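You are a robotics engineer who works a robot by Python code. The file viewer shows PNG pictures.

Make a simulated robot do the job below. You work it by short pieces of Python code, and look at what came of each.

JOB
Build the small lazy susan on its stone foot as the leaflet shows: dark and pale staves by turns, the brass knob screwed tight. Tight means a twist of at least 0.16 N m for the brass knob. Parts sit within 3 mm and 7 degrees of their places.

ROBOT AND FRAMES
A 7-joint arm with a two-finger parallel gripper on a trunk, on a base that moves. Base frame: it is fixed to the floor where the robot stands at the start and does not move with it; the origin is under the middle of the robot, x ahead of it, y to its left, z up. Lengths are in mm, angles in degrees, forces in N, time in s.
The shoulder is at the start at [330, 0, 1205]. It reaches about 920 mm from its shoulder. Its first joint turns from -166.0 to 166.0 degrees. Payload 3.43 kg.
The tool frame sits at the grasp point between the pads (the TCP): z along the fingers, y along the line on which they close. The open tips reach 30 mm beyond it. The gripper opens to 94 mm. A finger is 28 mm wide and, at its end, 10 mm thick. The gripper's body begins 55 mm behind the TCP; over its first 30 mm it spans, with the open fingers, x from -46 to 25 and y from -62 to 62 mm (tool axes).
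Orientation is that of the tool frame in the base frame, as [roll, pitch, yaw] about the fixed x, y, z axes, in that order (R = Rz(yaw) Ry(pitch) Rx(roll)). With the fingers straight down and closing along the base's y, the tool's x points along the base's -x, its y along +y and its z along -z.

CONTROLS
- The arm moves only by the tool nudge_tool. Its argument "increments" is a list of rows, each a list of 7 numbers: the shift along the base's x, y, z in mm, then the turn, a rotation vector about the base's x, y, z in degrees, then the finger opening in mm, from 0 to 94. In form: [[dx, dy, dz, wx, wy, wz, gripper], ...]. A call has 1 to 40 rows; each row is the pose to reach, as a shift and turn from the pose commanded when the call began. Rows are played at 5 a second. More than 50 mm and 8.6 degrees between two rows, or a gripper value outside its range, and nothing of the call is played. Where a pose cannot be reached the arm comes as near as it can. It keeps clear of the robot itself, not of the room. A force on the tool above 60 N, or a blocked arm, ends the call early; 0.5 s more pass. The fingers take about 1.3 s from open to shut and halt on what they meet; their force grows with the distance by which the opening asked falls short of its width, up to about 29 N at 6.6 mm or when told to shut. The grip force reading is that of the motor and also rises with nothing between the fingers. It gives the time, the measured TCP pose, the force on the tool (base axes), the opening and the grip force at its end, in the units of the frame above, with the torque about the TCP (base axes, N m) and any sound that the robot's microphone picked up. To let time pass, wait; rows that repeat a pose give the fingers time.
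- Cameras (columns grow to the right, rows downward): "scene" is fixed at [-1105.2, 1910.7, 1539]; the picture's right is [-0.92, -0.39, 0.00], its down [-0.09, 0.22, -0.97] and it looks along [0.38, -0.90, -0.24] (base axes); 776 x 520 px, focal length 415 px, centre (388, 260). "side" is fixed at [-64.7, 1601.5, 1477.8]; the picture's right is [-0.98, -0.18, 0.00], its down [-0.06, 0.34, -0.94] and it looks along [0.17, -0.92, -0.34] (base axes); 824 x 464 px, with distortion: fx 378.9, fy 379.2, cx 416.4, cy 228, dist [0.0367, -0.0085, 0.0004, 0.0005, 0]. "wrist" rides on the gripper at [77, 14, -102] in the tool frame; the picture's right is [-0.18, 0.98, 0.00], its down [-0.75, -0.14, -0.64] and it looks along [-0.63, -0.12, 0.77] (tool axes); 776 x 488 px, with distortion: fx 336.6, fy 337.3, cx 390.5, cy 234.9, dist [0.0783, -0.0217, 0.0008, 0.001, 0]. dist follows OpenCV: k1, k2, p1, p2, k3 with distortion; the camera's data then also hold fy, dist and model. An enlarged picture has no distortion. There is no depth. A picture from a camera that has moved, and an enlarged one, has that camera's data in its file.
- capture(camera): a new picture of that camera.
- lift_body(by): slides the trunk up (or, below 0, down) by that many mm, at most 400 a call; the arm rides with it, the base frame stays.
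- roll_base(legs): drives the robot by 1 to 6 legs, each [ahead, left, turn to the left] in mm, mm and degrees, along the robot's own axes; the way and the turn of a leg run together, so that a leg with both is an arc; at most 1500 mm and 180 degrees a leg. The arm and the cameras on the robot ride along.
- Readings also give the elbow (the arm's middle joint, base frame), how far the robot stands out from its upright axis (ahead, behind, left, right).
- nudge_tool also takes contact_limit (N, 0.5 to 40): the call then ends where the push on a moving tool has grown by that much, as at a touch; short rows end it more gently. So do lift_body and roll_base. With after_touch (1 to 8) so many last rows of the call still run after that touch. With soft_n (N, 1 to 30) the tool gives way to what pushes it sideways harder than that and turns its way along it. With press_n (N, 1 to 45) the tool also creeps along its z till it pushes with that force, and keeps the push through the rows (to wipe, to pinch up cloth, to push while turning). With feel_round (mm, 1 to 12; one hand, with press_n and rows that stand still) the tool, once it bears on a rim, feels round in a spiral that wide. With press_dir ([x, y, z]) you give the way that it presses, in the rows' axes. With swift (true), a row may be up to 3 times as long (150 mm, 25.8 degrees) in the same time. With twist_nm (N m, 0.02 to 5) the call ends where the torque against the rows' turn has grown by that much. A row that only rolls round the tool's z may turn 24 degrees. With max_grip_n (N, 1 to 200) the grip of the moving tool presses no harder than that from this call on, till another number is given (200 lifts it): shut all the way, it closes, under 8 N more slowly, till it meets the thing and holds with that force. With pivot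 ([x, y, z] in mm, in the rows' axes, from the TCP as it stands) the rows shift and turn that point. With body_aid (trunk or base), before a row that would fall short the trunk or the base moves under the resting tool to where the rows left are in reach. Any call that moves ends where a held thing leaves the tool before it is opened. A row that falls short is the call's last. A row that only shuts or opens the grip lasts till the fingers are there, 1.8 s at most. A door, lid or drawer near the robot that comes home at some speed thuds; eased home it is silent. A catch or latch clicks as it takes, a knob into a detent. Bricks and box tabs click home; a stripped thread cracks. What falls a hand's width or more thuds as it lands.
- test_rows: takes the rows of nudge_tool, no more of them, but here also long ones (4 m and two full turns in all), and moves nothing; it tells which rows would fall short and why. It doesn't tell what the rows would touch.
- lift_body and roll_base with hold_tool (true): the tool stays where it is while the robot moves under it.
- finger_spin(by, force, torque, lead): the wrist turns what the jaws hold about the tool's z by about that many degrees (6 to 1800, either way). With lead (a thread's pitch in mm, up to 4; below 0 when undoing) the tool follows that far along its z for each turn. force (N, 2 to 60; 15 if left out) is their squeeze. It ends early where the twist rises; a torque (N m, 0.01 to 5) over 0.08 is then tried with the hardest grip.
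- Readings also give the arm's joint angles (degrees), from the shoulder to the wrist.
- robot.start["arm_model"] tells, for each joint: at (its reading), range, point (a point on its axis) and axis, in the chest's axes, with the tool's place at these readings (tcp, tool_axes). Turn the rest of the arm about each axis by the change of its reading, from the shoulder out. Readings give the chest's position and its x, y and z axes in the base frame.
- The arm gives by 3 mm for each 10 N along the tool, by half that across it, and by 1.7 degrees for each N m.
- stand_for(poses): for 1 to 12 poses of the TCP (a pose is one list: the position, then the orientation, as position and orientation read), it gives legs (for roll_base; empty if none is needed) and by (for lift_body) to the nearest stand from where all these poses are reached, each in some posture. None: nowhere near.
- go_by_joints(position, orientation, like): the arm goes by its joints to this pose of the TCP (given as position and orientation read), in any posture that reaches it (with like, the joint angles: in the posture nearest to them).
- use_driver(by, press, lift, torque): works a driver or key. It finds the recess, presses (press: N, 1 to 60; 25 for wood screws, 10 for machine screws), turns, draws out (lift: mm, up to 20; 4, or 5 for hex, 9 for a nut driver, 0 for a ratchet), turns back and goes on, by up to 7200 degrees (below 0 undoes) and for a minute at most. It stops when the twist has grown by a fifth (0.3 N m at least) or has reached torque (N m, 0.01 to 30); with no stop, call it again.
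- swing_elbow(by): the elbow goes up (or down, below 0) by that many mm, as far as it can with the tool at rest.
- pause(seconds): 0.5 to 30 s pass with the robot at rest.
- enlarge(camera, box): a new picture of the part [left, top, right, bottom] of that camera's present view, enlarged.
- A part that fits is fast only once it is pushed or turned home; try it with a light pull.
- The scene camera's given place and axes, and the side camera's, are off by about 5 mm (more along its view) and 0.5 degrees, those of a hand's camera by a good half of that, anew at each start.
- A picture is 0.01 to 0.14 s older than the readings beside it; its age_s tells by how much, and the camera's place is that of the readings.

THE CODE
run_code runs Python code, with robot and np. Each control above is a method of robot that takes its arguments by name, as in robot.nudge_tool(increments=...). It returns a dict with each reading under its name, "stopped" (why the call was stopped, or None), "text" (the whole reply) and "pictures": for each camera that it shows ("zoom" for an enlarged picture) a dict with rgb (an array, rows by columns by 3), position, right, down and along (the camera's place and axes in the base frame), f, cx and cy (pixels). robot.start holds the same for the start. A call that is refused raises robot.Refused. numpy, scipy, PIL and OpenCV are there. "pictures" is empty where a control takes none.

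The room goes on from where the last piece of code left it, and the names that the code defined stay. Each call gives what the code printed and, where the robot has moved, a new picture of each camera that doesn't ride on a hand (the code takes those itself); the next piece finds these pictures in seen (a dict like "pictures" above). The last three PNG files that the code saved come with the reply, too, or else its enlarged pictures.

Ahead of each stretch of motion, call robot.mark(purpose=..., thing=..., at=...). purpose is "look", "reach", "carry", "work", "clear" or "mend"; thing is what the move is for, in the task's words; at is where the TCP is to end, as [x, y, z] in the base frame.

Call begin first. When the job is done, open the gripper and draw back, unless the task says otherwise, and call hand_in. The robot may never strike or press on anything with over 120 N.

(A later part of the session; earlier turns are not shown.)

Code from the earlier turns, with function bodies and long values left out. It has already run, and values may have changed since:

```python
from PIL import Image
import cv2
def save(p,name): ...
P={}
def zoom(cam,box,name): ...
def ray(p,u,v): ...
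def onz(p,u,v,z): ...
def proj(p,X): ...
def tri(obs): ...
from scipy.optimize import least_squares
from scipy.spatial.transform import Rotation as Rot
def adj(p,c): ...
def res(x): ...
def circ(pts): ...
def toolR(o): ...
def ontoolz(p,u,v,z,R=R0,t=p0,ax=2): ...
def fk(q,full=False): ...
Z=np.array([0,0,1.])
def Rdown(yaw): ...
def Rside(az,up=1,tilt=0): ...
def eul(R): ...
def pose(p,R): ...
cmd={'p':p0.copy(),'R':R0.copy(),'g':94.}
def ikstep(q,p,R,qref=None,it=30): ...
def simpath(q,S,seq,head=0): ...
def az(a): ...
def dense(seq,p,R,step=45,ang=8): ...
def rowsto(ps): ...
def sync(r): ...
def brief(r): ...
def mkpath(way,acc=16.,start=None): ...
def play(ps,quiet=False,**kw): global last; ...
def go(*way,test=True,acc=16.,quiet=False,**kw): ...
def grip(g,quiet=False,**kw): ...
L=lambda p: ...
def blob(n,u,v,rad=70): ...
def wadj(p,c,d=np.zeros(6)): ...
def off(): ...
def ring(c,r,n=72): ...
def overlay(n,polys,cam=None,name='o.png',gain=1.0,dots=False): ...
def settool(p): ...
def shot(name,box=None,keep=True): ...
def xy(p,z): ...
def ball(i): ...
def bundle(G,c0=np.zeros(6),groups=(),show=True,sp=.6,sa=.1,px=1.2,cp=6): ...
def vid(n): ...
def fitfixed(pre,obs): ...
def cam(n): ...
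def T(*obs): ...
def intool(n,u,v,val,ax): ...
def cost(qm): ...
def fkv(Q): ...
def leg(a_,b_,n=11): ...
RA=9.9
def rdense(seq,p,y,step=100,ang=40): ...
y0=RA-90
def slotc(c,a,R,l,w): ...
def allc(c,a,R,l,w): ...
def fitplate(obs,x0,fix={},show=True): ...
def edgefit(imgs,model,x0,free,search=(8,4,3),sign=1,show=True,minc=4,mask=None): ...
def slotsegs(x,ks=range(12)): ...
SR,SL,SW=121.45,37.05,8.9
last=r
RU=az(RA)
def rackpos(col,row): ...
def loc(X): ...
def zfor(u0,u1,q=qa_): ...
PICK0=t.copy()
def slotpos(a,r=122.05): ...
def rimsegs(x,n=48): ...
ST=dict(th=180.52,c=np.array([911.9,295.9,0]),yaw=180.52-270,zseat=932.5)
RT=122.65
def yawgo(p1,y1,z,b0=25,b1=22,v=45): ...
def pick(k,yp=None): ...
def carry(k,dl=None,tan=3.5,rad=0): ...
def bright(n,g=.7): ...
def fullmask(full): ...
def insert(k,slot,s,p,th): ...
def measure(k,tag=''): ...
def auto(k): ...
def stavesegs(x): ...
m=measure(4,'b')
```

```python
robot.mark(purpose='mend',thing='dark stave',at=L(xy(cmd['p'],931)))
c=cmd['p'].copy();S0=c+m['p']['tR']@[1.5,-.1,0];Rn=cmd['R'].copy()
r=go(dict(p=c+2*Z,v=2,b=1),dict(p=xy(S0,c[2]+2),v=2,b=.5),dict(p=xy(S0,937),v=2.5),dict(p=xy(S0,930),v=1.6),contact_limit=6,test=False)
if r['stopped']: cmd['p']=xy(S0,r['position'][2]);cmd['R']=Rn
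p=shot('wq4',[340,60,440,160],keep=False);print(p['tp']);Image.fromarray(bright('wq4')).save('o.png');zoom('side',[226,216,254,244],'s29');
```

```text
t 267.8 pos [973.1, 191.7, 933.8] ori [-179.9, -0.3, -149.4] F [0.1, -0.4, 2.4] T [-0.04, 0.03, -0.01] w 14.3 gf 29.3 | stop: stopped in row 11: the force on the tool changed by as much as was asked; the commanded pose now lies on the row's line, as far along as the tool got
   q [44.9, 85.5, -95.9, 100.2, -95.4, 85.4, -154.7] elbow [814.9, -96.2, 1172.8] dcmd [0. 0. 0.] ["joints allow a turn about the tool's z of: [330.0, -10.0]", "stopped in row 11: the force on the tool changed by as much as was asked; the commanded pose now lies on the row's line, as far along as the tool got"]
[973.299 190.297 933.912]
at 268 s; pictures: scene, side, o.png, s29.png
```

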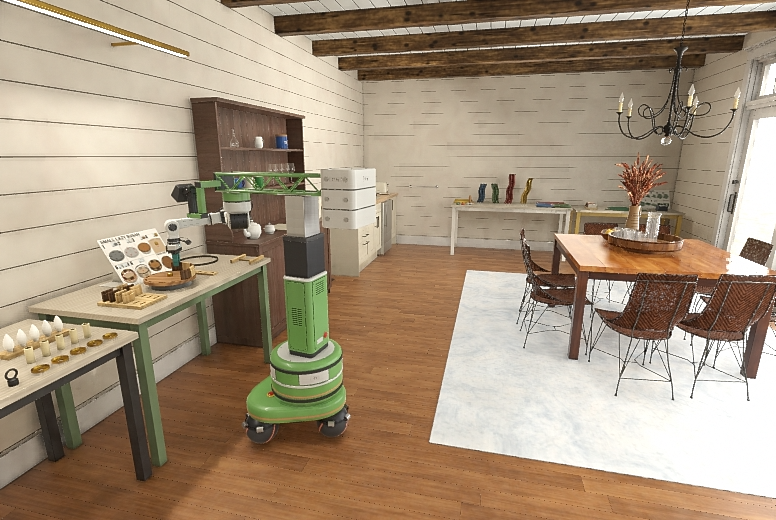

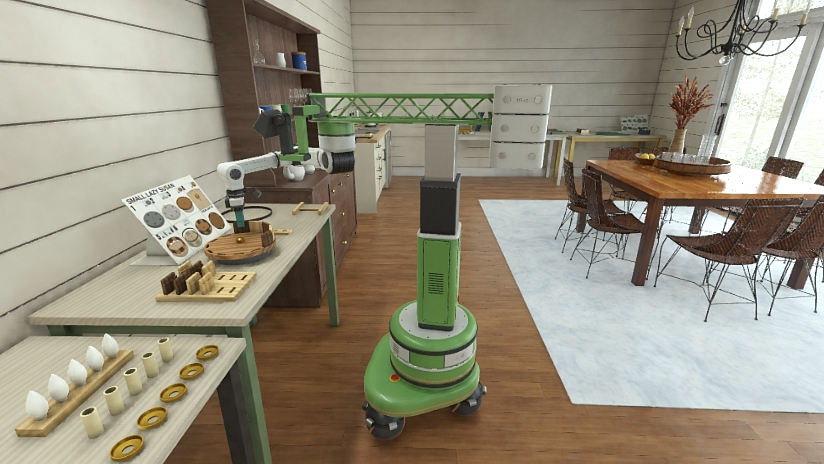

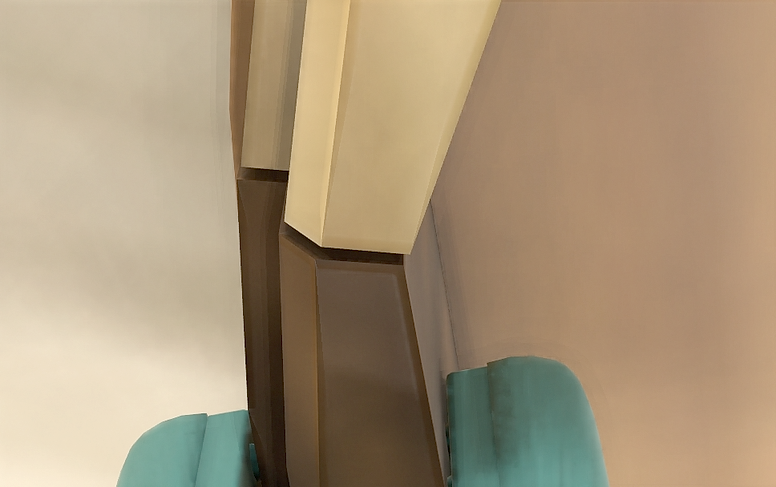

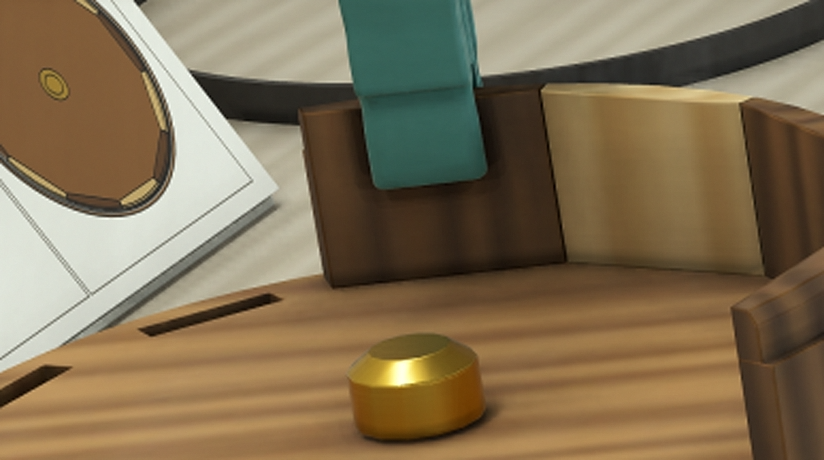

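```python
def nbsegs(x):
    """top of the placed neighbour, for a slot at (x0,x1,x2) in the tool frame"""
    p=P[ST['img']];ca,sa=np.cos(np.radians(30)),np.sin(np.radians(30))
    def T_(xx,yy,h):   # stave coordinates: yy inward from the slot's middle
        X,Y=xx,yy-SR;X,Y=ca*X-sa*Y,sa*X+ca*Y
        return p['tp']+p['tR']@np.array([X+x[0],Y+SR+x[1],x[2]-h])
    return [(T_(-31.8,1.2,52),T_(-30.45,6.6,52)),(T_(-30.45,6.6,52),T_(-5,6.6,52)),(T_(-33.25,-4.7,38),T_(-32.5,-1.9,38))]
def nbfit(n,g):
    ST['img']=n;return edgefit([n],nbsegs,g,[0,1],search=(14,6,3),sign=0,minc=5,show=False)
for n,g in (('wk1t',[3.0,1.8,81.5]),('wk2t',[3.4,1,80.4]),('wk3t',[3.3,2.2,80.2]),('wk4t',[4.7,2,81.3]),('wk4bt',[1.5,.9,73.5])): print(n,g,nbfit(n,g))
f=nbfit('wk4t',[4.7,2,81.3]);overlay('wk4t',[np.array(s_) for s_ in nbsegs(f)],gain=1.3)
```

```text
wk1t [3.0, 1.8, 81.5] [ 3.674  2.096 81.5  ]
wk2t [3.4, 1, 80.4] [ 3.853  0.978 80.4  ]
wk3t [3.3, 2.2, 80.2] [ 4.425  1.821 80.2  ]
wk4t [4.7, 2, 81.3] [ 5.293  1.925 81.3  ]
wk4bt [1.5, 0.9, 73.5] [ 1.744  0.534 73.5  ]
at 268 s; pictures: o.png
```

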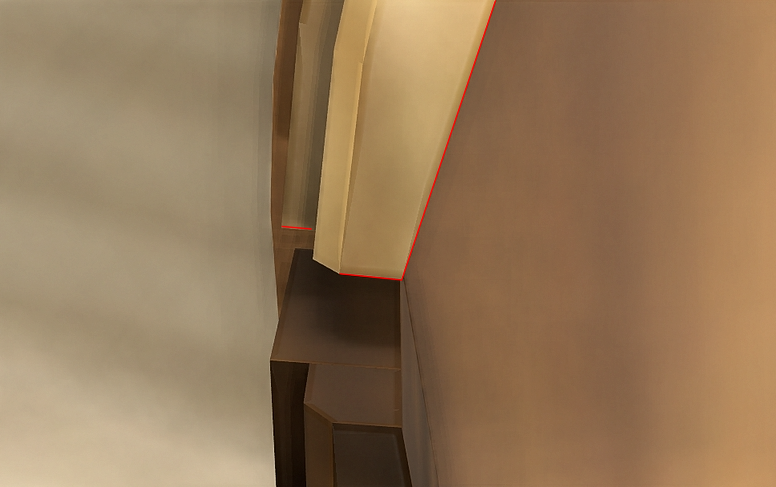

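```python
ST['c']=np.array([912.3,296.3,0]);ST['th']=180.5
t=PICK0+5*40.05*RU;s_=ST['c']+RT*az(330.5)
for dl in (-219.4,140.6):
    d=rdense([(xy(cmd['p'],985),ST['yaw']),(xy(t,985),y0),(xy(t,898),y0),(xy(t,1005),y0),(xy(s_,1016),y0+dl),(xy(s_,930),y0+dl),(xy(s_,985),y0+dl),(xy(t,985),y0)],cmd['p'],ST['yaw'],step=60,ang=22)
    print(dl,len(d),robot.test_rows(increments=rowsto([(p,R,30) for p,R in d[:40]]))['text'])
```

```text
-219.4 34 would fall short: row 19, 20, 21, 22, 23, 24, 25, 26, 27, 28, 29, 30, 31, 32 (row 19: joint 7 at its end (1 is at the shoulder); short by 5.0 mm and 50.0 degrees; another posture of the arm reaches the last pose; with body_aid the robot looks for a place from which the rows are in reach)
140.6 28 would fall short: row 18, 19, 20, 21, 22 (row 18: joint 7 at its end (1 is at the shoulder); short by 24.0 mm and 11.0 degrees; another posture of the arm reaches the last pose; with body_aid the robot looks for a place from which the rows are in reach)
at 268 s; pictures: scene, side
```

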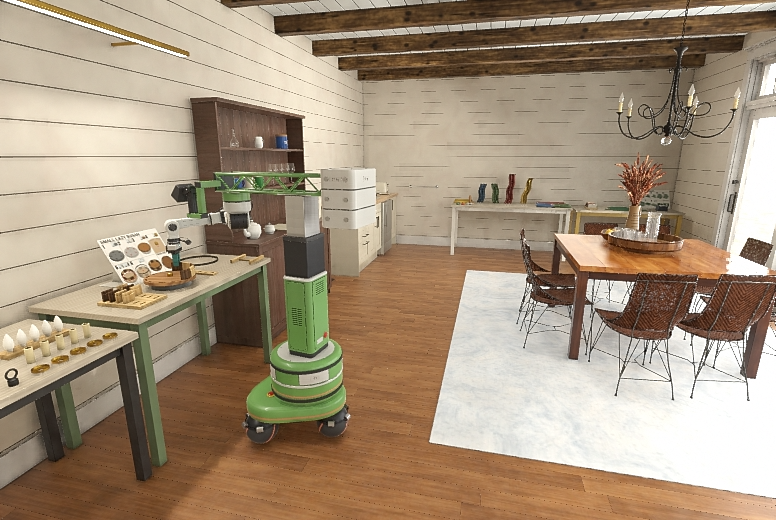

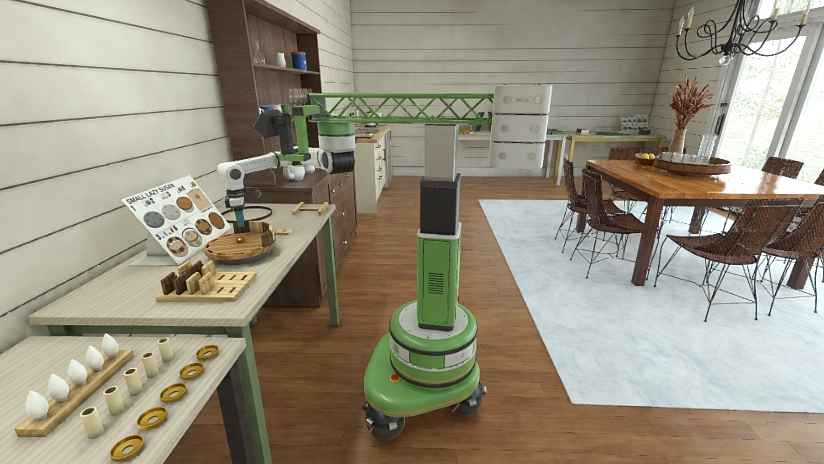

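```python
def rowsto(ps):
    out=[];prev=np.zeros(3)
    for p,R,g in ps:
        w=np.degrees(Rot.from_matrix(R@cmd['R'].T).as_rotvec());n=np.linalg.norm(w)
        if n>1:
            w2=w*(n-360)/n
            if np.linalg.norm(w2-prev)<np.linalg.norm(w-prev): w=w2
        prev=w
        out.append([float(x) for x in np.r_[np.array(p,float)-cmd['p'],w,g]])
    return out
for dl in (-219.4,):
    d=rdense([(xy(cmd['p'],985),ST['yaw']),(xy(t,985),y0),(xy(t,898),y0),(xy(t,1005),y0),(xy(s_,1016),y0+dl),(xy(s_,930),y0+dl),(xy(s_,985),y0+dl),(xy(t,985),y0)],cmd['p'],ST['yaw'],step=60,ang=22)
    print(dl,len(d),robot.test_rows(increments=rowsto([(p,R,30) for p,R in d[:40]]))['text'])
Sc=np.array([526.9,139.6,1201.7])
q_=simpath(np.array([-15,85,-98,60,-92,80,-20.]),Sc,[(xy(t,1005),Rdown(y0)),(xy((t+s_)/2,1016),Rdown(y0-110)),(xy(s_,1016),Rdown(y0-219.4)),(xy(s_,930),Rdown(y0-219.4))])
```

```text
-219.4 34 every row is in reach
[ 957.  547. 1005.] [ -7.  93. -93.  66. -86.  88. -26.] 0 0 elbow [ 889.  224. 1219.]
[ 988.  392. 1016.] [ 16.  97. -95.  84. -83.  85.  78.] 0 0 elbow [ 892.   77. 1243.]
[1019.  236. 1016.] [  35.  102. -100.   90.  -78.   80.  172.] 0 1 elbow [ 846.  -41. 1270.]
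[1019.  236.  930.] [  33.   96. -107.   89.  -84.   73.  172.] 0 1 elbow [ 855.  -35. 1229.]
at 268 s; pictures: scene, side
```

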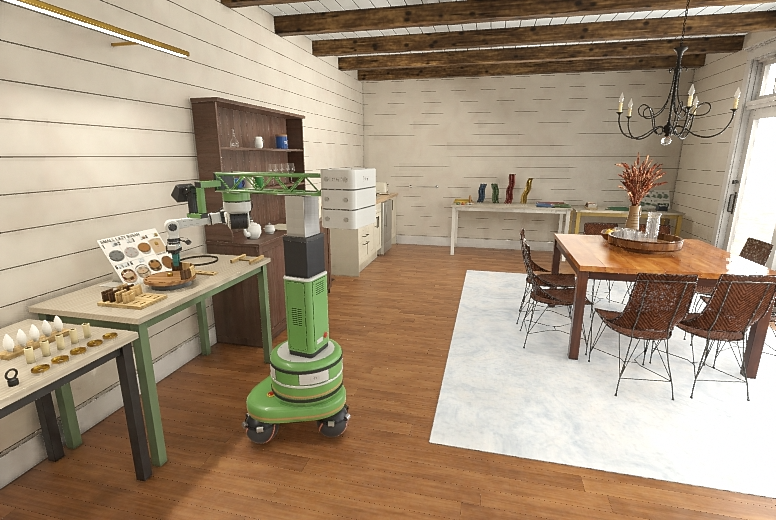

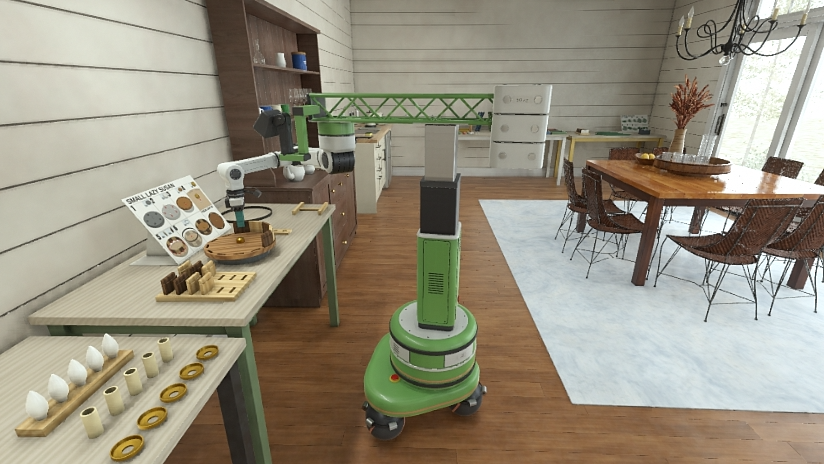

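```python
def estimate(k,m):
    st=m['st'];c_=st(m['x0']);ests=[]
    if m['x'] is not None:
        a,b=st(m['x']),st(m['xf']);sl=.6*a+.4*b+[.6,0,0];th=(m['x'][3]+m['xf'][3])/2
    else: sl=None;th=ST['th']
    g=(sl if sl is not None else c_+[.6,0,0]).copy();g[2]=c_[2];n=ST['img']
    nb=nbfit(n,g);print('neighbour',nb,'slots',sl,'pred',c_+[.6,0,0],'hand',m['s'])
    ref=sl if sl is not None else c_+[.6,0,0]
    assert np.linalg.norm((nb-ref)[:2])<(1.6 if sl is not None else 2.5) and abs(m['s'][0])<2.5 and abs(m['s'][1]-.3)<1,'check'
    e=.6*nb+.4*sl if sl is not None else .85*nb+.15*ref
    return e+[.2,.15,0],th
def align(k,slot,s,p,th,z=948.5):
    ten=np.array([s[0],(s[1]+.45)/2+.75]);d=p['tR']@[slot[0]-ten[0],slot[1]-ten[1],0];d[2]=0
    ty=eul(p['tR'])[2];ty+=((last['orientation'][2]-ty+180)%360-180)/2
    dy=(th+30*k-90-ty+180)%360-180
    assert np.linalg.norm(d)<11 and abs(dy)<3,(d,dy)
    print('shift',d,'turn %.2f'%dy);return d,dy
def place(k,m=None):
    m=m or measure(k);e,th=estimate(k,m);d,dy=align(k,e,m['s'],m['p'],th);ST['th']=th
    Rn=Rot.from_euler('z',dy,degrees=True).as_matrix()@cmd['R'];ST['yaw']+=dy
    go(dict(p=xy(cmd['p']+d,948.5),R=Rn,v=3),test=False,quiet=True)
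    n='wk%dc'%k;p=shot(n,[300,0,480,130],keep=False);ST['img']=n
    zt_=((cmd['p'][2]+.6)+p['tp'][2]+last['position'][2])/3-872.5
    ten=np.array([m['s'][0],(m['s'][1]+.45)/2+.75]);nb=nbfit(n,[ten[0],ten[1],zt_]);err=nb[:2]+[.1,.1]-ten;print('left over',err)
    assert np.abs(err).max()<2,'check 2'
    d=p['tR']@[err[0]*(abs(err[0])>.3),err[1]*.7*(abs(err[1])>.4),0];S0=xy(cmd['p']+d,0)
    r=go(dict(p=xy(S0,946.5),v=2,b=.5),dict(p=xy(S0,937),v=3),dict(p=xy(S0,930),v=1.6),contact_limit=5,test=False)
    if r['stopped']: cmd['p']=xy(S0,r['position'][2]);cmd['R']=Rn
    p2=shot('wq%d'%k,[340,60,440,160],keep=False);z=(p2['tp'][2]+r['position'][2])/2
    ST['c']=xy(S0-RT*az(th+30*k),0);print('seat z %.1f'%z,'centre',ST['c'])
    im=np.array(Image.open('m%d.png'%k));Image.fromarray(np.hstack([im,bright('wq%d'%k)[:,180:540]])).save('m%d.png'%k)
    assert z<936,'not seated'
pick(5);carry(5,dl=ST['th']+150-RA-180-360,tan=3);m=measure(5);print(eul(cmd['R']));estimate(5,m)
```

```text
t 273.6 pos [956.0, 547.1, 897.6] ori [-179.8, -0.1, 100.0] F [0.6, -0.2, -0.4] T [-0.01, -0.02, -0.01] w 14.5 gf 28.9 | stop: None
   q [-8.2, 81.2, -94.0, 63.1, -95.9, 82.5, -28.0] elbow [880.9, 228.6, 1150.5] dcmd [-0.7  0.5 -0.4] ['mean force: [0.12, 0.04, -0.09]', "joints allow a turn about the tool's z of: [200.0, -140.0]"]
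t 281.1 pos [1019.6, 237.2, 954.3] ori [179.7, -0.1, -119.3] F [-1.8, -0.2, -0.9] T [0.0, -0.02, 0.01] w 14.5 gf 29.3 | stop: None
   q [35.2, 85.6, -93.3, 88.8, -94.2, 86.9, 173.1] elbow [846.1, -43.2, 1182.6] dcmd [-0.9 -1.3  1.3] ["joints allow a turn about the tool's z of: [0.0, -340.0]"]
fit [912.144 295.661 872.368 180.548 121.45   37.05    8.9  ] n 85 med 0.26 inl 79
fixed z [ 1.315  1.623 81.393] th 180.55
free z [ 1.906  1.349 80.865] th 180.50
predicted [ 2.77   1.003 81.395] tool [-0.278 -2.124  0.752] [ 179.85   -0.16 -119.31]
fit [0.901 0.254 0.   ] n 23 med 0.79 inl 14
[-180.0, 0.0, -119.5]
neighbour [ 2.18   1.722 81.395] slots [ 2.151  1.514 81.182] pred [ 3.37   1.003 81.395] hand [0.901 0.254 0.   ]
at 281 s; pictures: scene, side, m5.png
```

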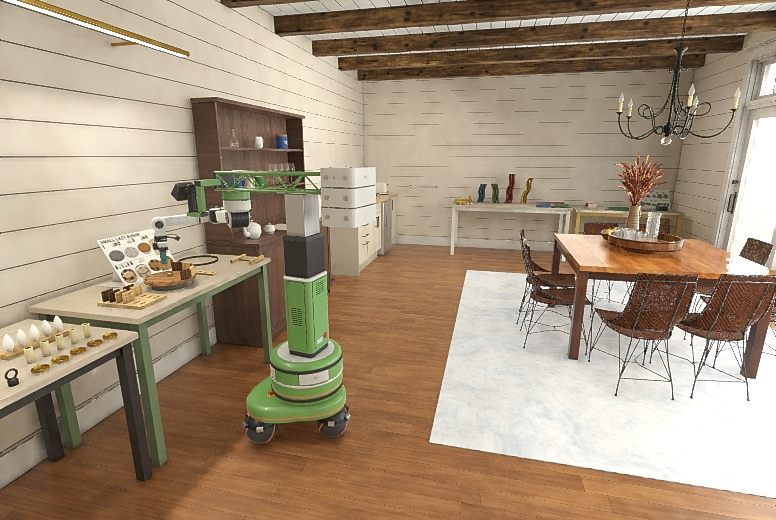

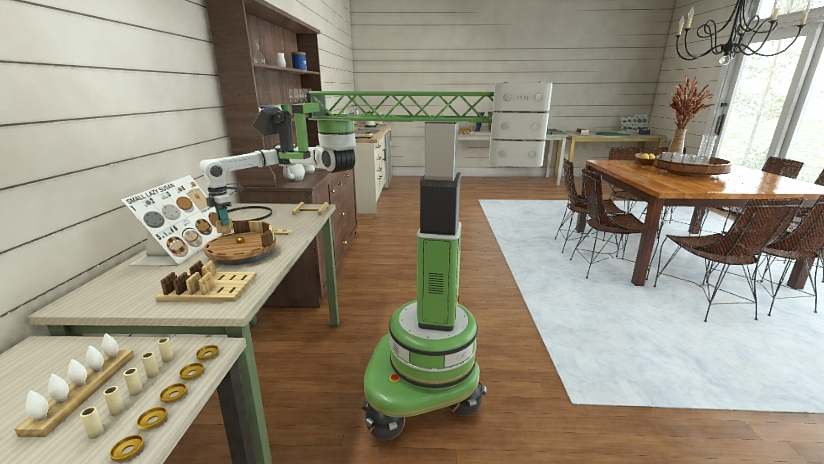

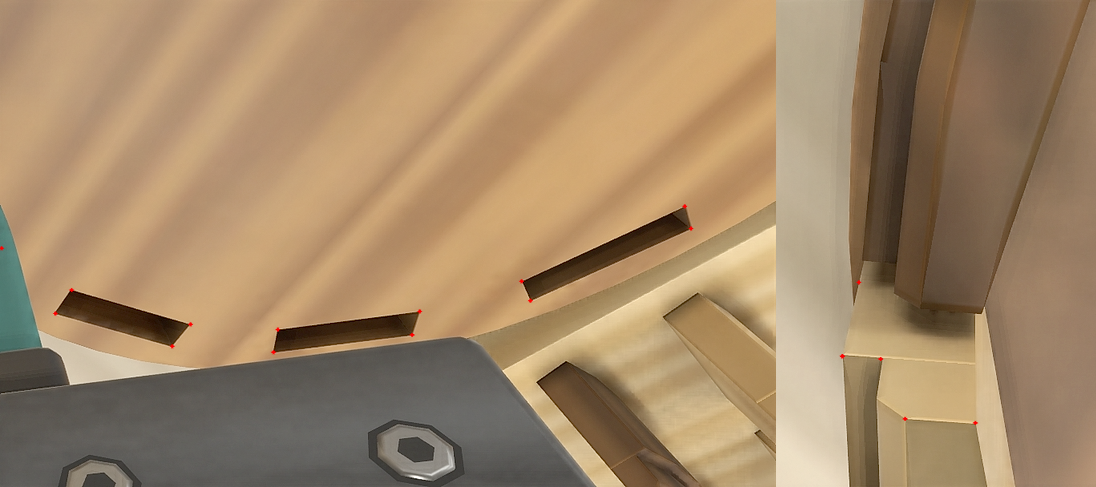

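```python
place(5,m)
for k in (6,7):
    pick(k);carry(k,tan=3.5);place(k)
```

```text
neighbour [ 2.18   1.722 81.395] slots [ 2.151  1.514 81.182] pred [ 3.37   1.003 81.395] hand [0.901 0.254 0.   ]
shift [-1.317 -0.943  0.   ] turn -0.17
left over [-0.386 -0.536]
t 284.2 pos [1019.7, 237.4, 933.3] ori [-179.7, -0.2, -119.6] F [0.3, -0.5, 0.7] T [0.02, -0.01, -0.02] w 14.4 gf 28.9 | stop: stopped in row 9: the force on the tool changed by as much as was asked; the commanded pose now lies on the row's line, as far along as the tool got
   q [35.4, 72.7, -82.0, 89.3, -107.9, 97.6, 171.2] elbow [839.8, -38.5, 1107.8] dcmd [0. 0. 0.] ["joints allow a turn about the tool's z of: [10.0, -340.0]", "stopped in row 9: the force on the tool changed by as much as was asked; the commanded pose now lies on the row's line, as far along as the tool got"]
seat z 934.3 centre [912.952 298.075   0.   ]
t 292.7 pos [916.6, 540.3, 897.6] ori [180.0, -0.1, 99.8] F [-0.1, 0.3, 0.2] T [-0.02, -0.03, 0.0] w 14.5 gf 28.6 | stop: None
   q [-5.6, 78.5, -91.9, 73.1, -100.6, 84.8, -20.3] elbow [881.7, 212.5, 1141.0] dcmd [-0.7  0.6 -0.4] ['mean force: [0.01, -0.21, 0.14]', "joints allow a turn about the tool's z of: [210.0, -150.0]"]
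t 299.4 pos [1035.0, 303.1, 952.8] ori [180.0, -0.3, -89.5] F [-0.3, 0.2, -0.3] T [0.0, -0.01, 0.02] w 14.5 gf 29.6 | stop: None
   q [25.2, 78.5, -83.7, 81.5, -102.5, 94.6, 144.8] elbow [869.8, 20.3, 1143.2] dcmd [-0.6  0.4 -0.2] ["joints allow a turn about the tool's z of: [30.0, -310.0]"]
fit [911.777 294.899 873.319 180.687 121.45   37.05    8.9  ] n 96 med 0.23 inl 96
fixed z [ 5.552  2.649 81.137] th 180.69
free z [ 5.707  2.56  80.986] th 180.68
predicted [ 3.104  1.203 81.125] tool [ 0.245 -0.368  1.428] [-180.     -0.28  -89.48]
fit [1.017 0.311 0.   ] n 24 med 0.54 inl 18
neighbour [ 6.092  1.951 81.125] slots [ 6.214  2.613 81.077] pred [ 3.704  1.203 81.125] hand [1.017 0.311 0.   ]
shift [-1.187 -5.335  0.   ] turn 0.17
left over [-0.175 -0.014]
t 303.0 pos [1035.6, 299.1, 933.0] ori [180.0, -0.2, -89.5] F [-0.4, 0.2, 1.9] T [0.06, -0.01, 0.0] w 14.5 gf 29.0 | stop: stopped in row 9: the force on the tool changed by as much as was asked; the commanded pose now lies on the row's line, as far along as the tool got
   q [26.0, 77.0, -85.1, 81.5, -103.8, 92.9, 144.2] elbow [866.1, 13.5, 1130.2] dcmd [0. 0. 0.] ["joints allow a turn about the tool's z of: [30.0, -310.0]", "stopped in row 9: the force on the tool changed by as much as was asked; the commanded pose now lies on the row's line, as far along as the tool got"]
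seat z 932.4 centre [911.737 295.899   0.   ]
t 310.8 pos [878.0, 532.5, 898.4] ori [-179.5, -0.4, 100.0] F [0.2, -0.4, 0.1] T [0.02, 0.0, -0.01] w 14.8 gf 28.8 | stop: None
   q [-4.2, 79.1, -93.7, 81.0, -99.7, 84.4, -13.7] elbow [886.1, 205.1, 1136.4] dcmd [ 0.2 -0.3  0.4] ['mean force: [-0.26, 0.04, 0.15]', "joints allow a turn about the tool's z of: [190.0, -150.0]"]
t 316.6 pos [1014.5, 361.3, 951.3] ori [-179.6, -0.3, -59.2] F [0.1, -0.3, -0.2] T [-0.02, -0.01, 0.02] w 14.7 gf 29.1 | stop: None
   q [18.7, 80.9, -87.4, 81.3, -99.8, 91.1, 121.6] elbow [885.1, 58.8, 1153.6] dcmd [-0.9 -0.2 -1.7] ["joints allow a turn about the tool's z of: [50.0, -290.0]"]
fit [912.436 294.84  871.939 180.471 121.45   37.05    8.9  ] n 82 med 0.25 inl 82
fixed z [ 3.333  0.828 79.683] th 180.47
free z [ 3.458  0.772 79.567] th 180.46
predicted [ 3.107  1.656 79.678] tool [ 0.1   -1.674 -1.392] [-179.68   -0.28  -59.25]
fit [0.729 0.216 0.   ] n 20 med 0.38 inl 18
neighbour [ 4.052  0.738 79.678] slots [ 3.983  0.806 79.637] pred [ 3.707  1.656 79.678] hand [0.729 0.216 0.   ]
shift [ 1.931 -2.918  0.   ] turn -0.31
left over [-0.488 -1.041]
t 319.9 pos [1017.7, 359.2, 932.0] ori [-179.7, -0.4, -59.7] F [0.0, -0.7, 1.7] T [-0.01, -0.01, -0.03] w 14.7 gf 28.8 | stop: stopped in row 9: the force on the tool changed by as much as was asked; the commanded pose now lies on the row's line, as far along as the tool got
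   q [18.8, 79.5, -88.6, 80.2, -101.1, 89.5, 121.2] elbow [885.7, 58.5, 1145.6] dcmd [0. 0. 0.] ["joints allow a turn about the tool's z of: [50.0, -290.0]", "stopped in row 9: the force on the tool changed by as much as was asked; the commanded pose now lies on the row's line, as far along as the tool got"]
seat z 932.4 centre [912.031 297.178   0.   ]
at 320 s; pictures: scene, side, m5.png, m6.png, m7.png
```

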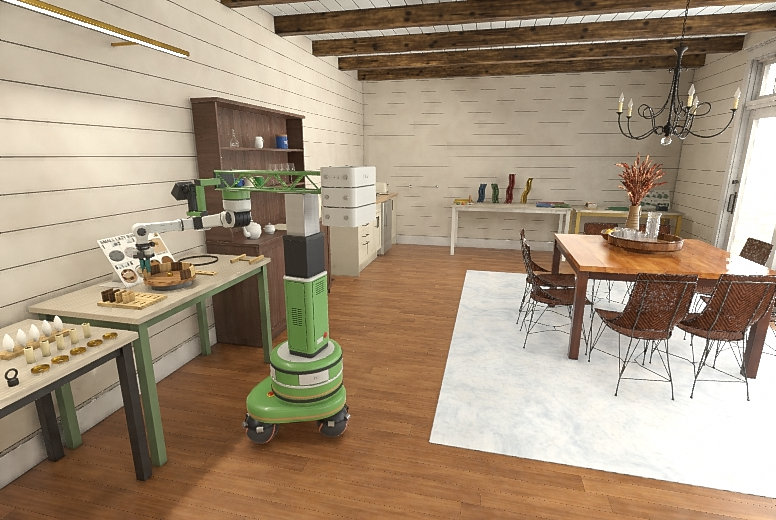

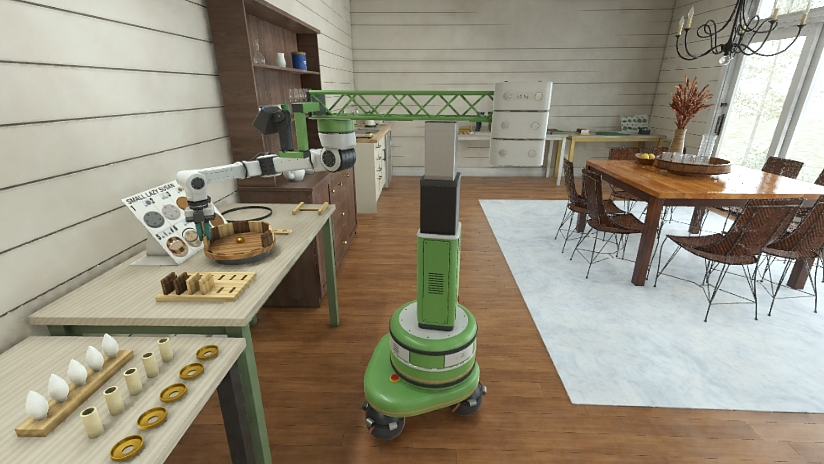

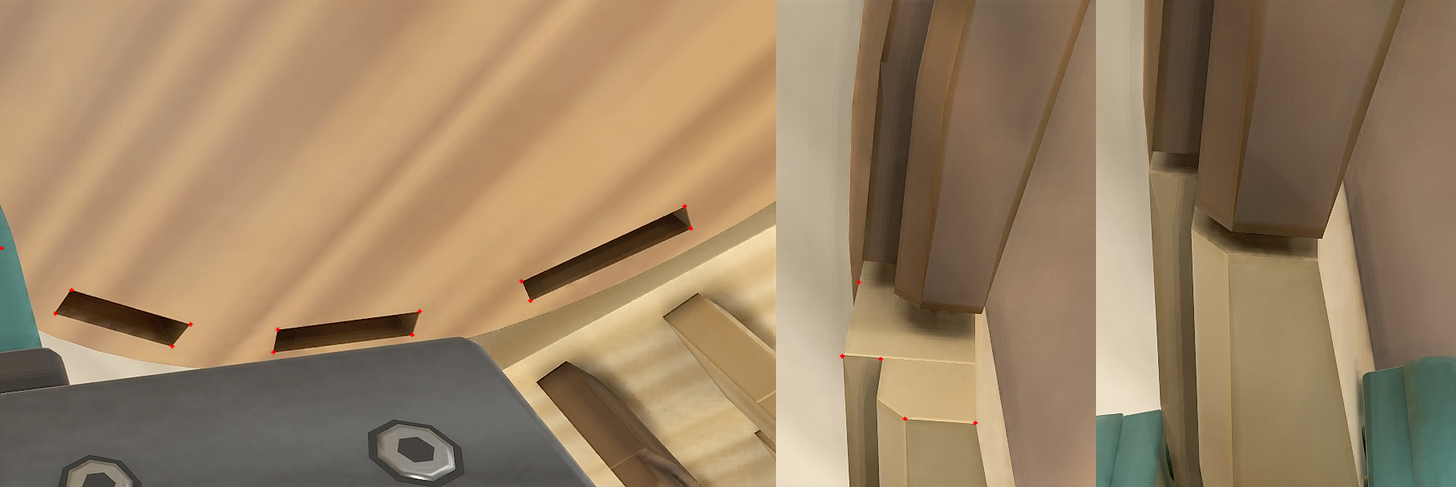

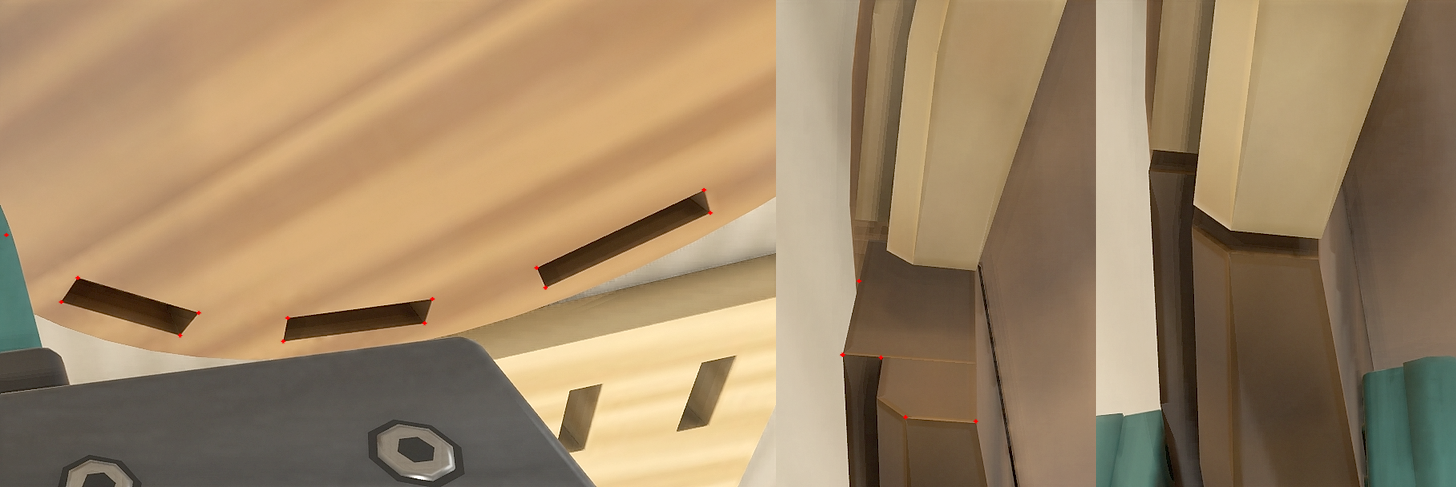

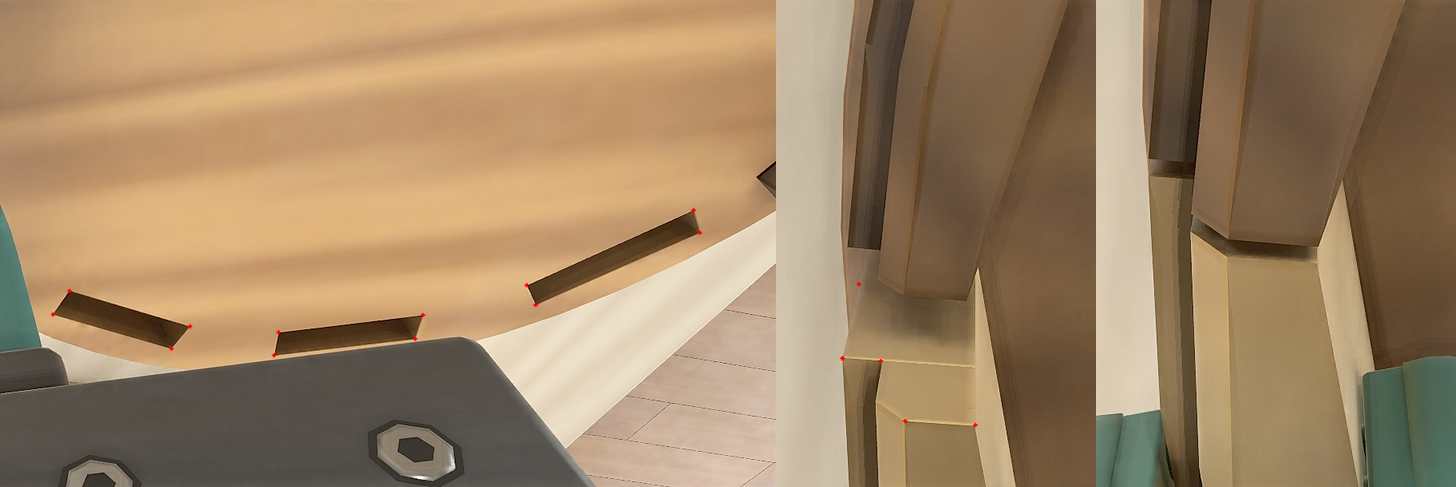

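```python
zoom('side',[200,215,246,248],'s30');zoom('side',[236,215,282,248],'s31');zoom('scene',[142,255,198,292],'c30');print(last['chest position'])
```

```text
[525.3, 139.1, 1214.6]
at 320 s; pictures: s30.png, s31.png, c30.png
```

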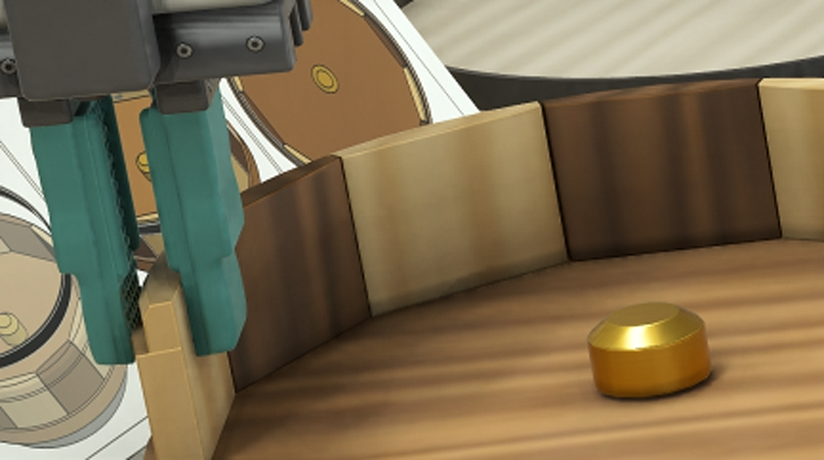

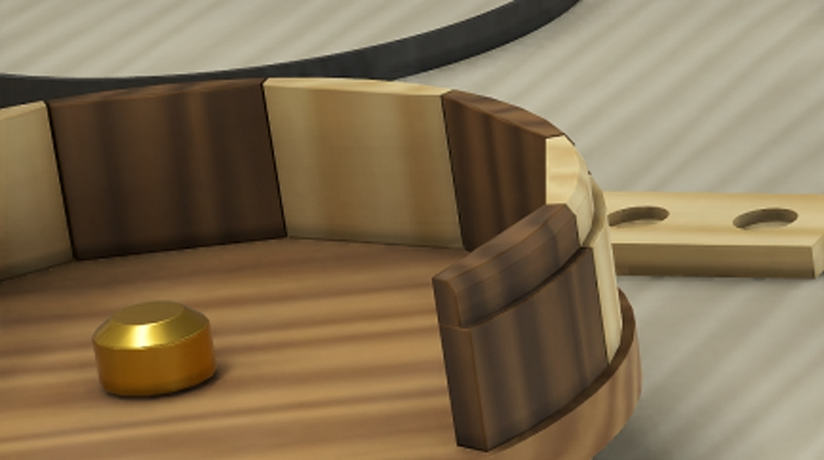

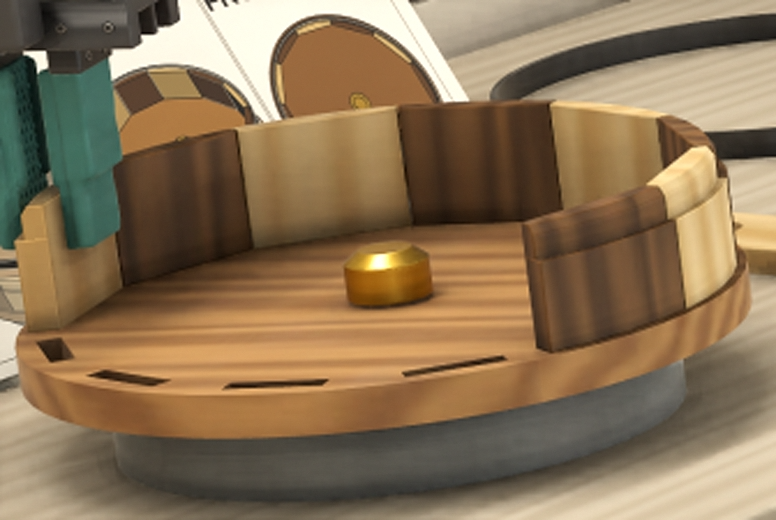

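```python
ST['c']=np.array([912.2,296.5,0])
for k in (8,9,10):
    pick(k);carry(k,tan=3.5);place(k)
```

```text
t 327.1 pos [902.0, 629.4, 898.5] ori [-179.6, -0.1, 99.9] F [-0.9, -1.0, -0.1] T [-0.04, 0.06, 0.04] w 14.8 gf 28.8 | stop: None
   q [-21.1, 80.5, -92.7, 54.6, -96.0, 82.3, -23.6] elbow [856.4, 306.2, 1148.6] dcmd [0.3 0.5 0.5] ['mean force: [-0.1, -0.14, -0.13]', "joints allow a turn about the tool's z of: [200.0, -140.0]"]
t 332.4 pos [969.7, 404.7, 952.2] ori [180.0, -0.1, -29.4] F [-0.7, -0.1, -1.1] T [-0.05, 0.03, 0.03] w 14.7 gf 28.9 | stop: None
   q [14.4, 82.2, -89.9, 85.8, -97.9, 89.6, 101.1] elbow [891.6, 86.3, 1165.5] dcmd [ 0.1 -0.2 -0.8] ["joints allow a turn about the tool's z of: [70.0, -270.0]"]
fit [914.146 295.581 872.575 180.541 121.45   37.05    8.9  ] n 58 med 0.27 inl 58
fixed z [ 4.012  0.938 80.442] th 180.54
free z [ 3.477  1.01  80.902] th 180.60
predicted [ 3.399  1.246 80.441] tool [ 1.123 -0.809  0.013] [-179.97   -0.07  -29.43]
fit [0.837 0.415 0.   ] n 23 med 0.4 inl 18
neighbour [ 4.074  1.099 80.441] slots [ 4.398  0.966 80.626] pred [ 3.999  1.246 80.441] hand [0.837 0.415 0.   ]
shift [ 3.099 -1.764  0.   ] turn -0.01
left over [-0.489  0.219]
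t 335.8 pos [973.7, 404.2, 932.9] ori [179.9, -0.2, -29.4] F [-0.7, -0.3, 2.0] T [0.0, -0.02, -0.03] w 14.7 gf 28.5 | stop: stopped in row 9: the force on the tool changed by as much as was asked; the commanded pose now lies on the row's line, as far along as the tool got
   q [14.3, 80.8, -91.2, 84.7, -99.2, 88.1, 100.2] elbow [887.6, 85.2, 1157.5] dcmd [0. 0. 0.] ["joints allow a turn about the tool's z of: [70.0, -270.0]", "stopped in row 9: the force on the tool changed by as much as was asked; the commanded pose now lies on the row's line, as far along as the tool got"]
seat z 933.7 centre [912.026 296.589   0.   ]
t 342.4 pos [822.5, 614.7, 897.6] ori [-179.8, -0.3, 99.8] F [0.5, -0.5, 0.0] T [-0.01, 0.03, 0.01] w 14.3 gf 29.3 | stop: None
   q [-18.2, 80.4, -94.4, 72.5, -97.7, 82.7, -8.2] elbow [857.5, 287.9, 1147.6] dcmd [-0.3 -0.4 -0.4] ['mean force: [-0.08, -0.08, 0.1]', "joints allow a turn about the tool's z of: [180.0, -160.0]"]
t 346.9 pos [906.9, 420.7, 951.6] ori [-179.7, -0.2, 0.5] F [0.7, -0.6, 0.8] T [-0.02, 0.01, 0.01] w 14.3 gf 29.0 | stop: None
   q [13.5, 83.4, -92.7, 96.1, -97.1, 87.8, 82.3] elbow [895.0, 91.8, 1172.8] dcmd [-0.4  1.5 -1.4] ["joints allow a turn about the tool's z of: [90.0, -250.0]"]
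predicted [ 3.052  1.449 79.386] tool [ 0.936  0.27  -2.585] [-179.82   -0.32    0.57]
fit [0.584 0.499 0.   ] n 22 med 0.26 inl 20
neighbour [128.791  73.547  79.386] slots None pred [ 3.652  1.449 79.386] hand [0.584 0.499 0.   ]
Traceback (most recent call last):
  File "code95", line 3, in <module>
    pick(k);carry(k,tan=3.5);place(k)
                             ~~~~~^^^
  File "code92", line 19, in place
    m=m or measure(k);e,th=estimate(k,m);d,dy=align(k,e,m['s'],m['p'],th);ST['th']=th
                           ~~~~~~~~^^^^^
  File "code92", line 9, in estimate
    assert np.linalg.norm((nb-ref)[:2])<(1.6 if sl is not None else 2.5) and abs(m['s'][0])<2.5 and abs(m['s'][1]-.3)<1,'check'
           ^^^^^^^^^^^^^^^^^^^^^^^^^^^^^^^^^^^^^^^^^^^^^^^^^^^^^^^^^^^^^^^^^^^^^^^^^^^^^^^^^^^^^^^^^^^^^^^^^^^^^^^^^^^^
AssertionError: check
at 347 s; pictures: scene, side, m8.png, m9.png
```

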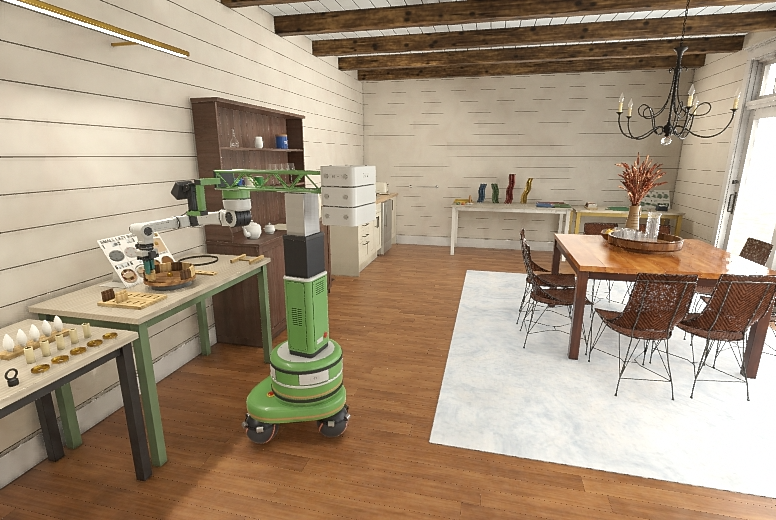

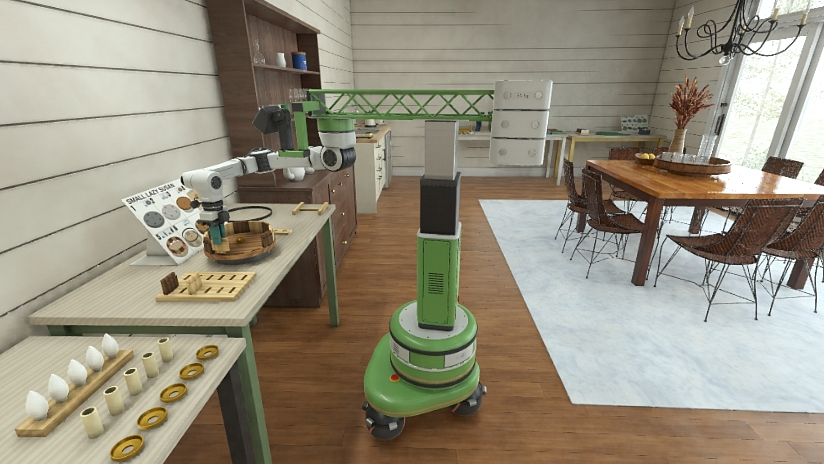

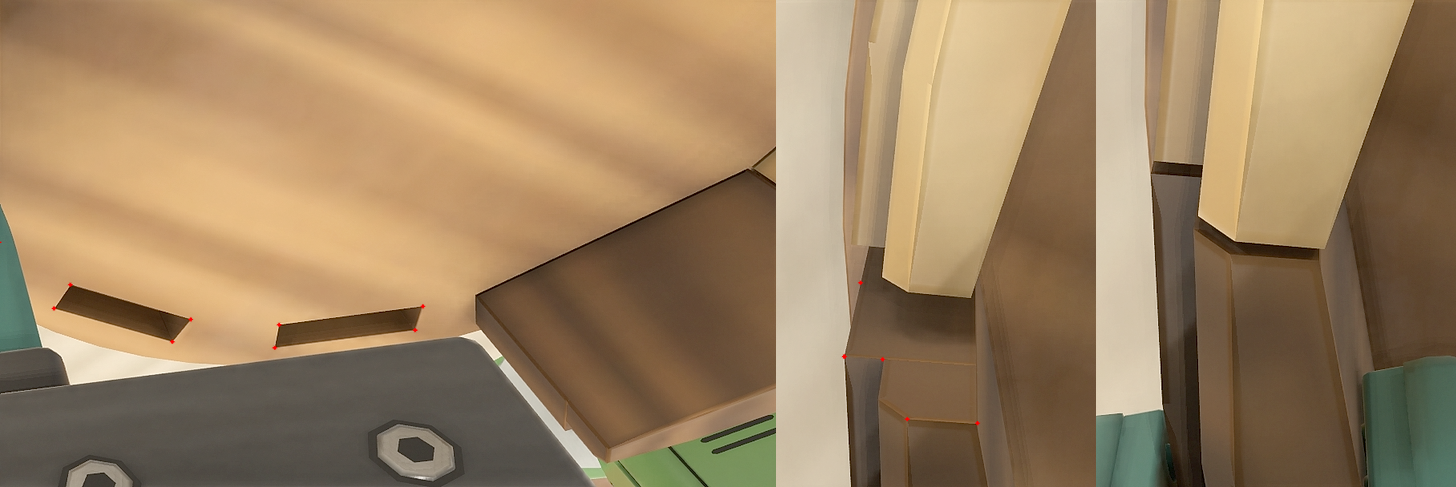

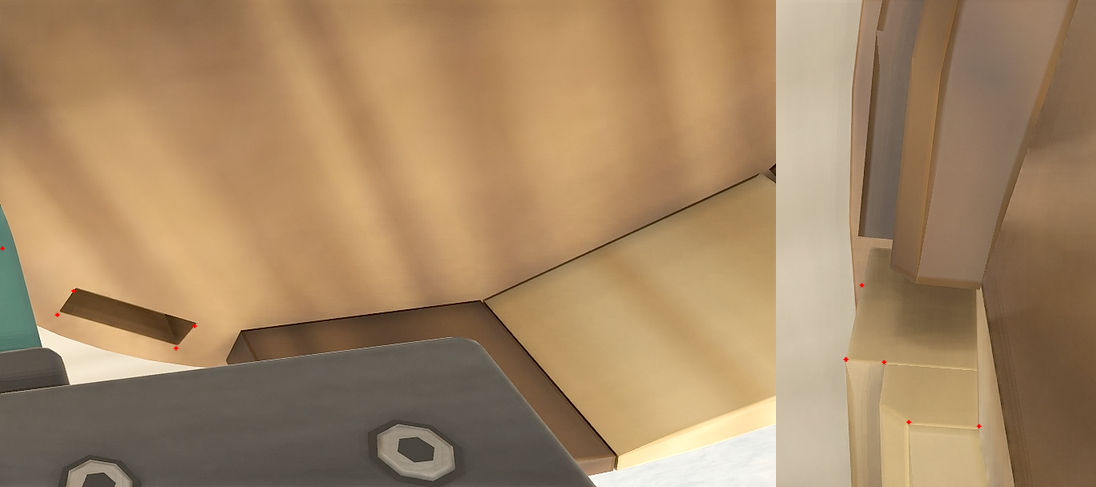

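```python
def nbcorner(n,uv,zt_):
    ST['img']=n
    def res(y):
        s_=nbsegs([y[0],y[1],zt_]);return (proj(cam(n),[s_[0][1],s_[0][0],s_[2][0]])-np.array(uv)).ravel()
    s=least_squares(res,[0,0]);print('corners',s.x,np.abs(s.fun).max());return np.r_[s.x,zt_]
def nbfit(n,g):
    ST['img']=n;best=None;g=np.array(g,float)
    G_=cv2.GaussianBlur(np.log(P[n]['rgb'].astype(np.float32)+12),(0,0),1.0);ts=np.linspace(.1,.9,14);q=cam(n)
    sc=np.zeros((31,31));dx=np.linspace(-2.25,2.25,31)
    for i,a in enumerate(dx):
        for j,b in enumerate(dx):
            tot=0
            for (A_,B_),wt in zip(nbsegs(g+[a,b,0]),(1,1,.7)):
                u=proj(q,[A_,B_]);d=u[1]-u[0];nr=np.array([-d[1],d[0]])/np.linalg.norm(d);pp=(u[0]+d*ts[:,None])
                pp=pp[pp[:,1]>4]
                f=lambda z:cv2.remap(G_,z[None,:,0].astype(np.float32),z[None,:,1].astype(np.float32),cv2.INTER_LINEAR)[0]
                tot+=wt*np.sqrt(np.linalg.norm((f(pp+1.5*nr)-f(pp-1.5*nr)).mean(0)))
            sc[i,j]=tot
    i,j=np.unravel_index(sc.argmax(),sc.shape);return g+[dx[i],dx[j],0]
m=measure(9);n='wk9t';zt_=m['st'](m['x0'])[2]
c1=nbcorner(n,[(405,289),(341,283),(284,237)],zt_);print(nbfit(n,[3.65,1.45,zt_]))
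for nn,g in (('wk4t',[4.7,2,81.3]),('wk8t',[4,1.2,80.4]),('wk6t',[6,2,81.1])): print(nn,nbfit(nn,g))
x=edgefit(['wk9s'],lambda x:slotsegs(x,[11]),m['x0'],[0,1],search=(10,5,3),minc=12,mask=fullmask('wk9'));print('slot',m['st'](x)+[.6,0,0])
```

```text
predicted [ 3.052  1.449 79.386] tool [ 0.936  0.27  -2.585] [-179.82   -0.32    0.57]
fit [0.577 0.495 0.   ] n 23 med 0.26 inl 19
corners [4.892 2.168] 1.8742275749908686
[ 5.     1.45  79.386]
wk4t [ 5.3   1.85 81.3 ]
wk8t [ 4.15  1.05 80.4 ]
wk6t [ 6.15  2.   81.1 ]
fit [914.006 296.398 871.043 180.573 121.45   37.05    8.9  ] n 32 med 0.12 inl 32
slot [ 4.691  1.921 79.39 ]
at 347 s; pictures: m9.png
```

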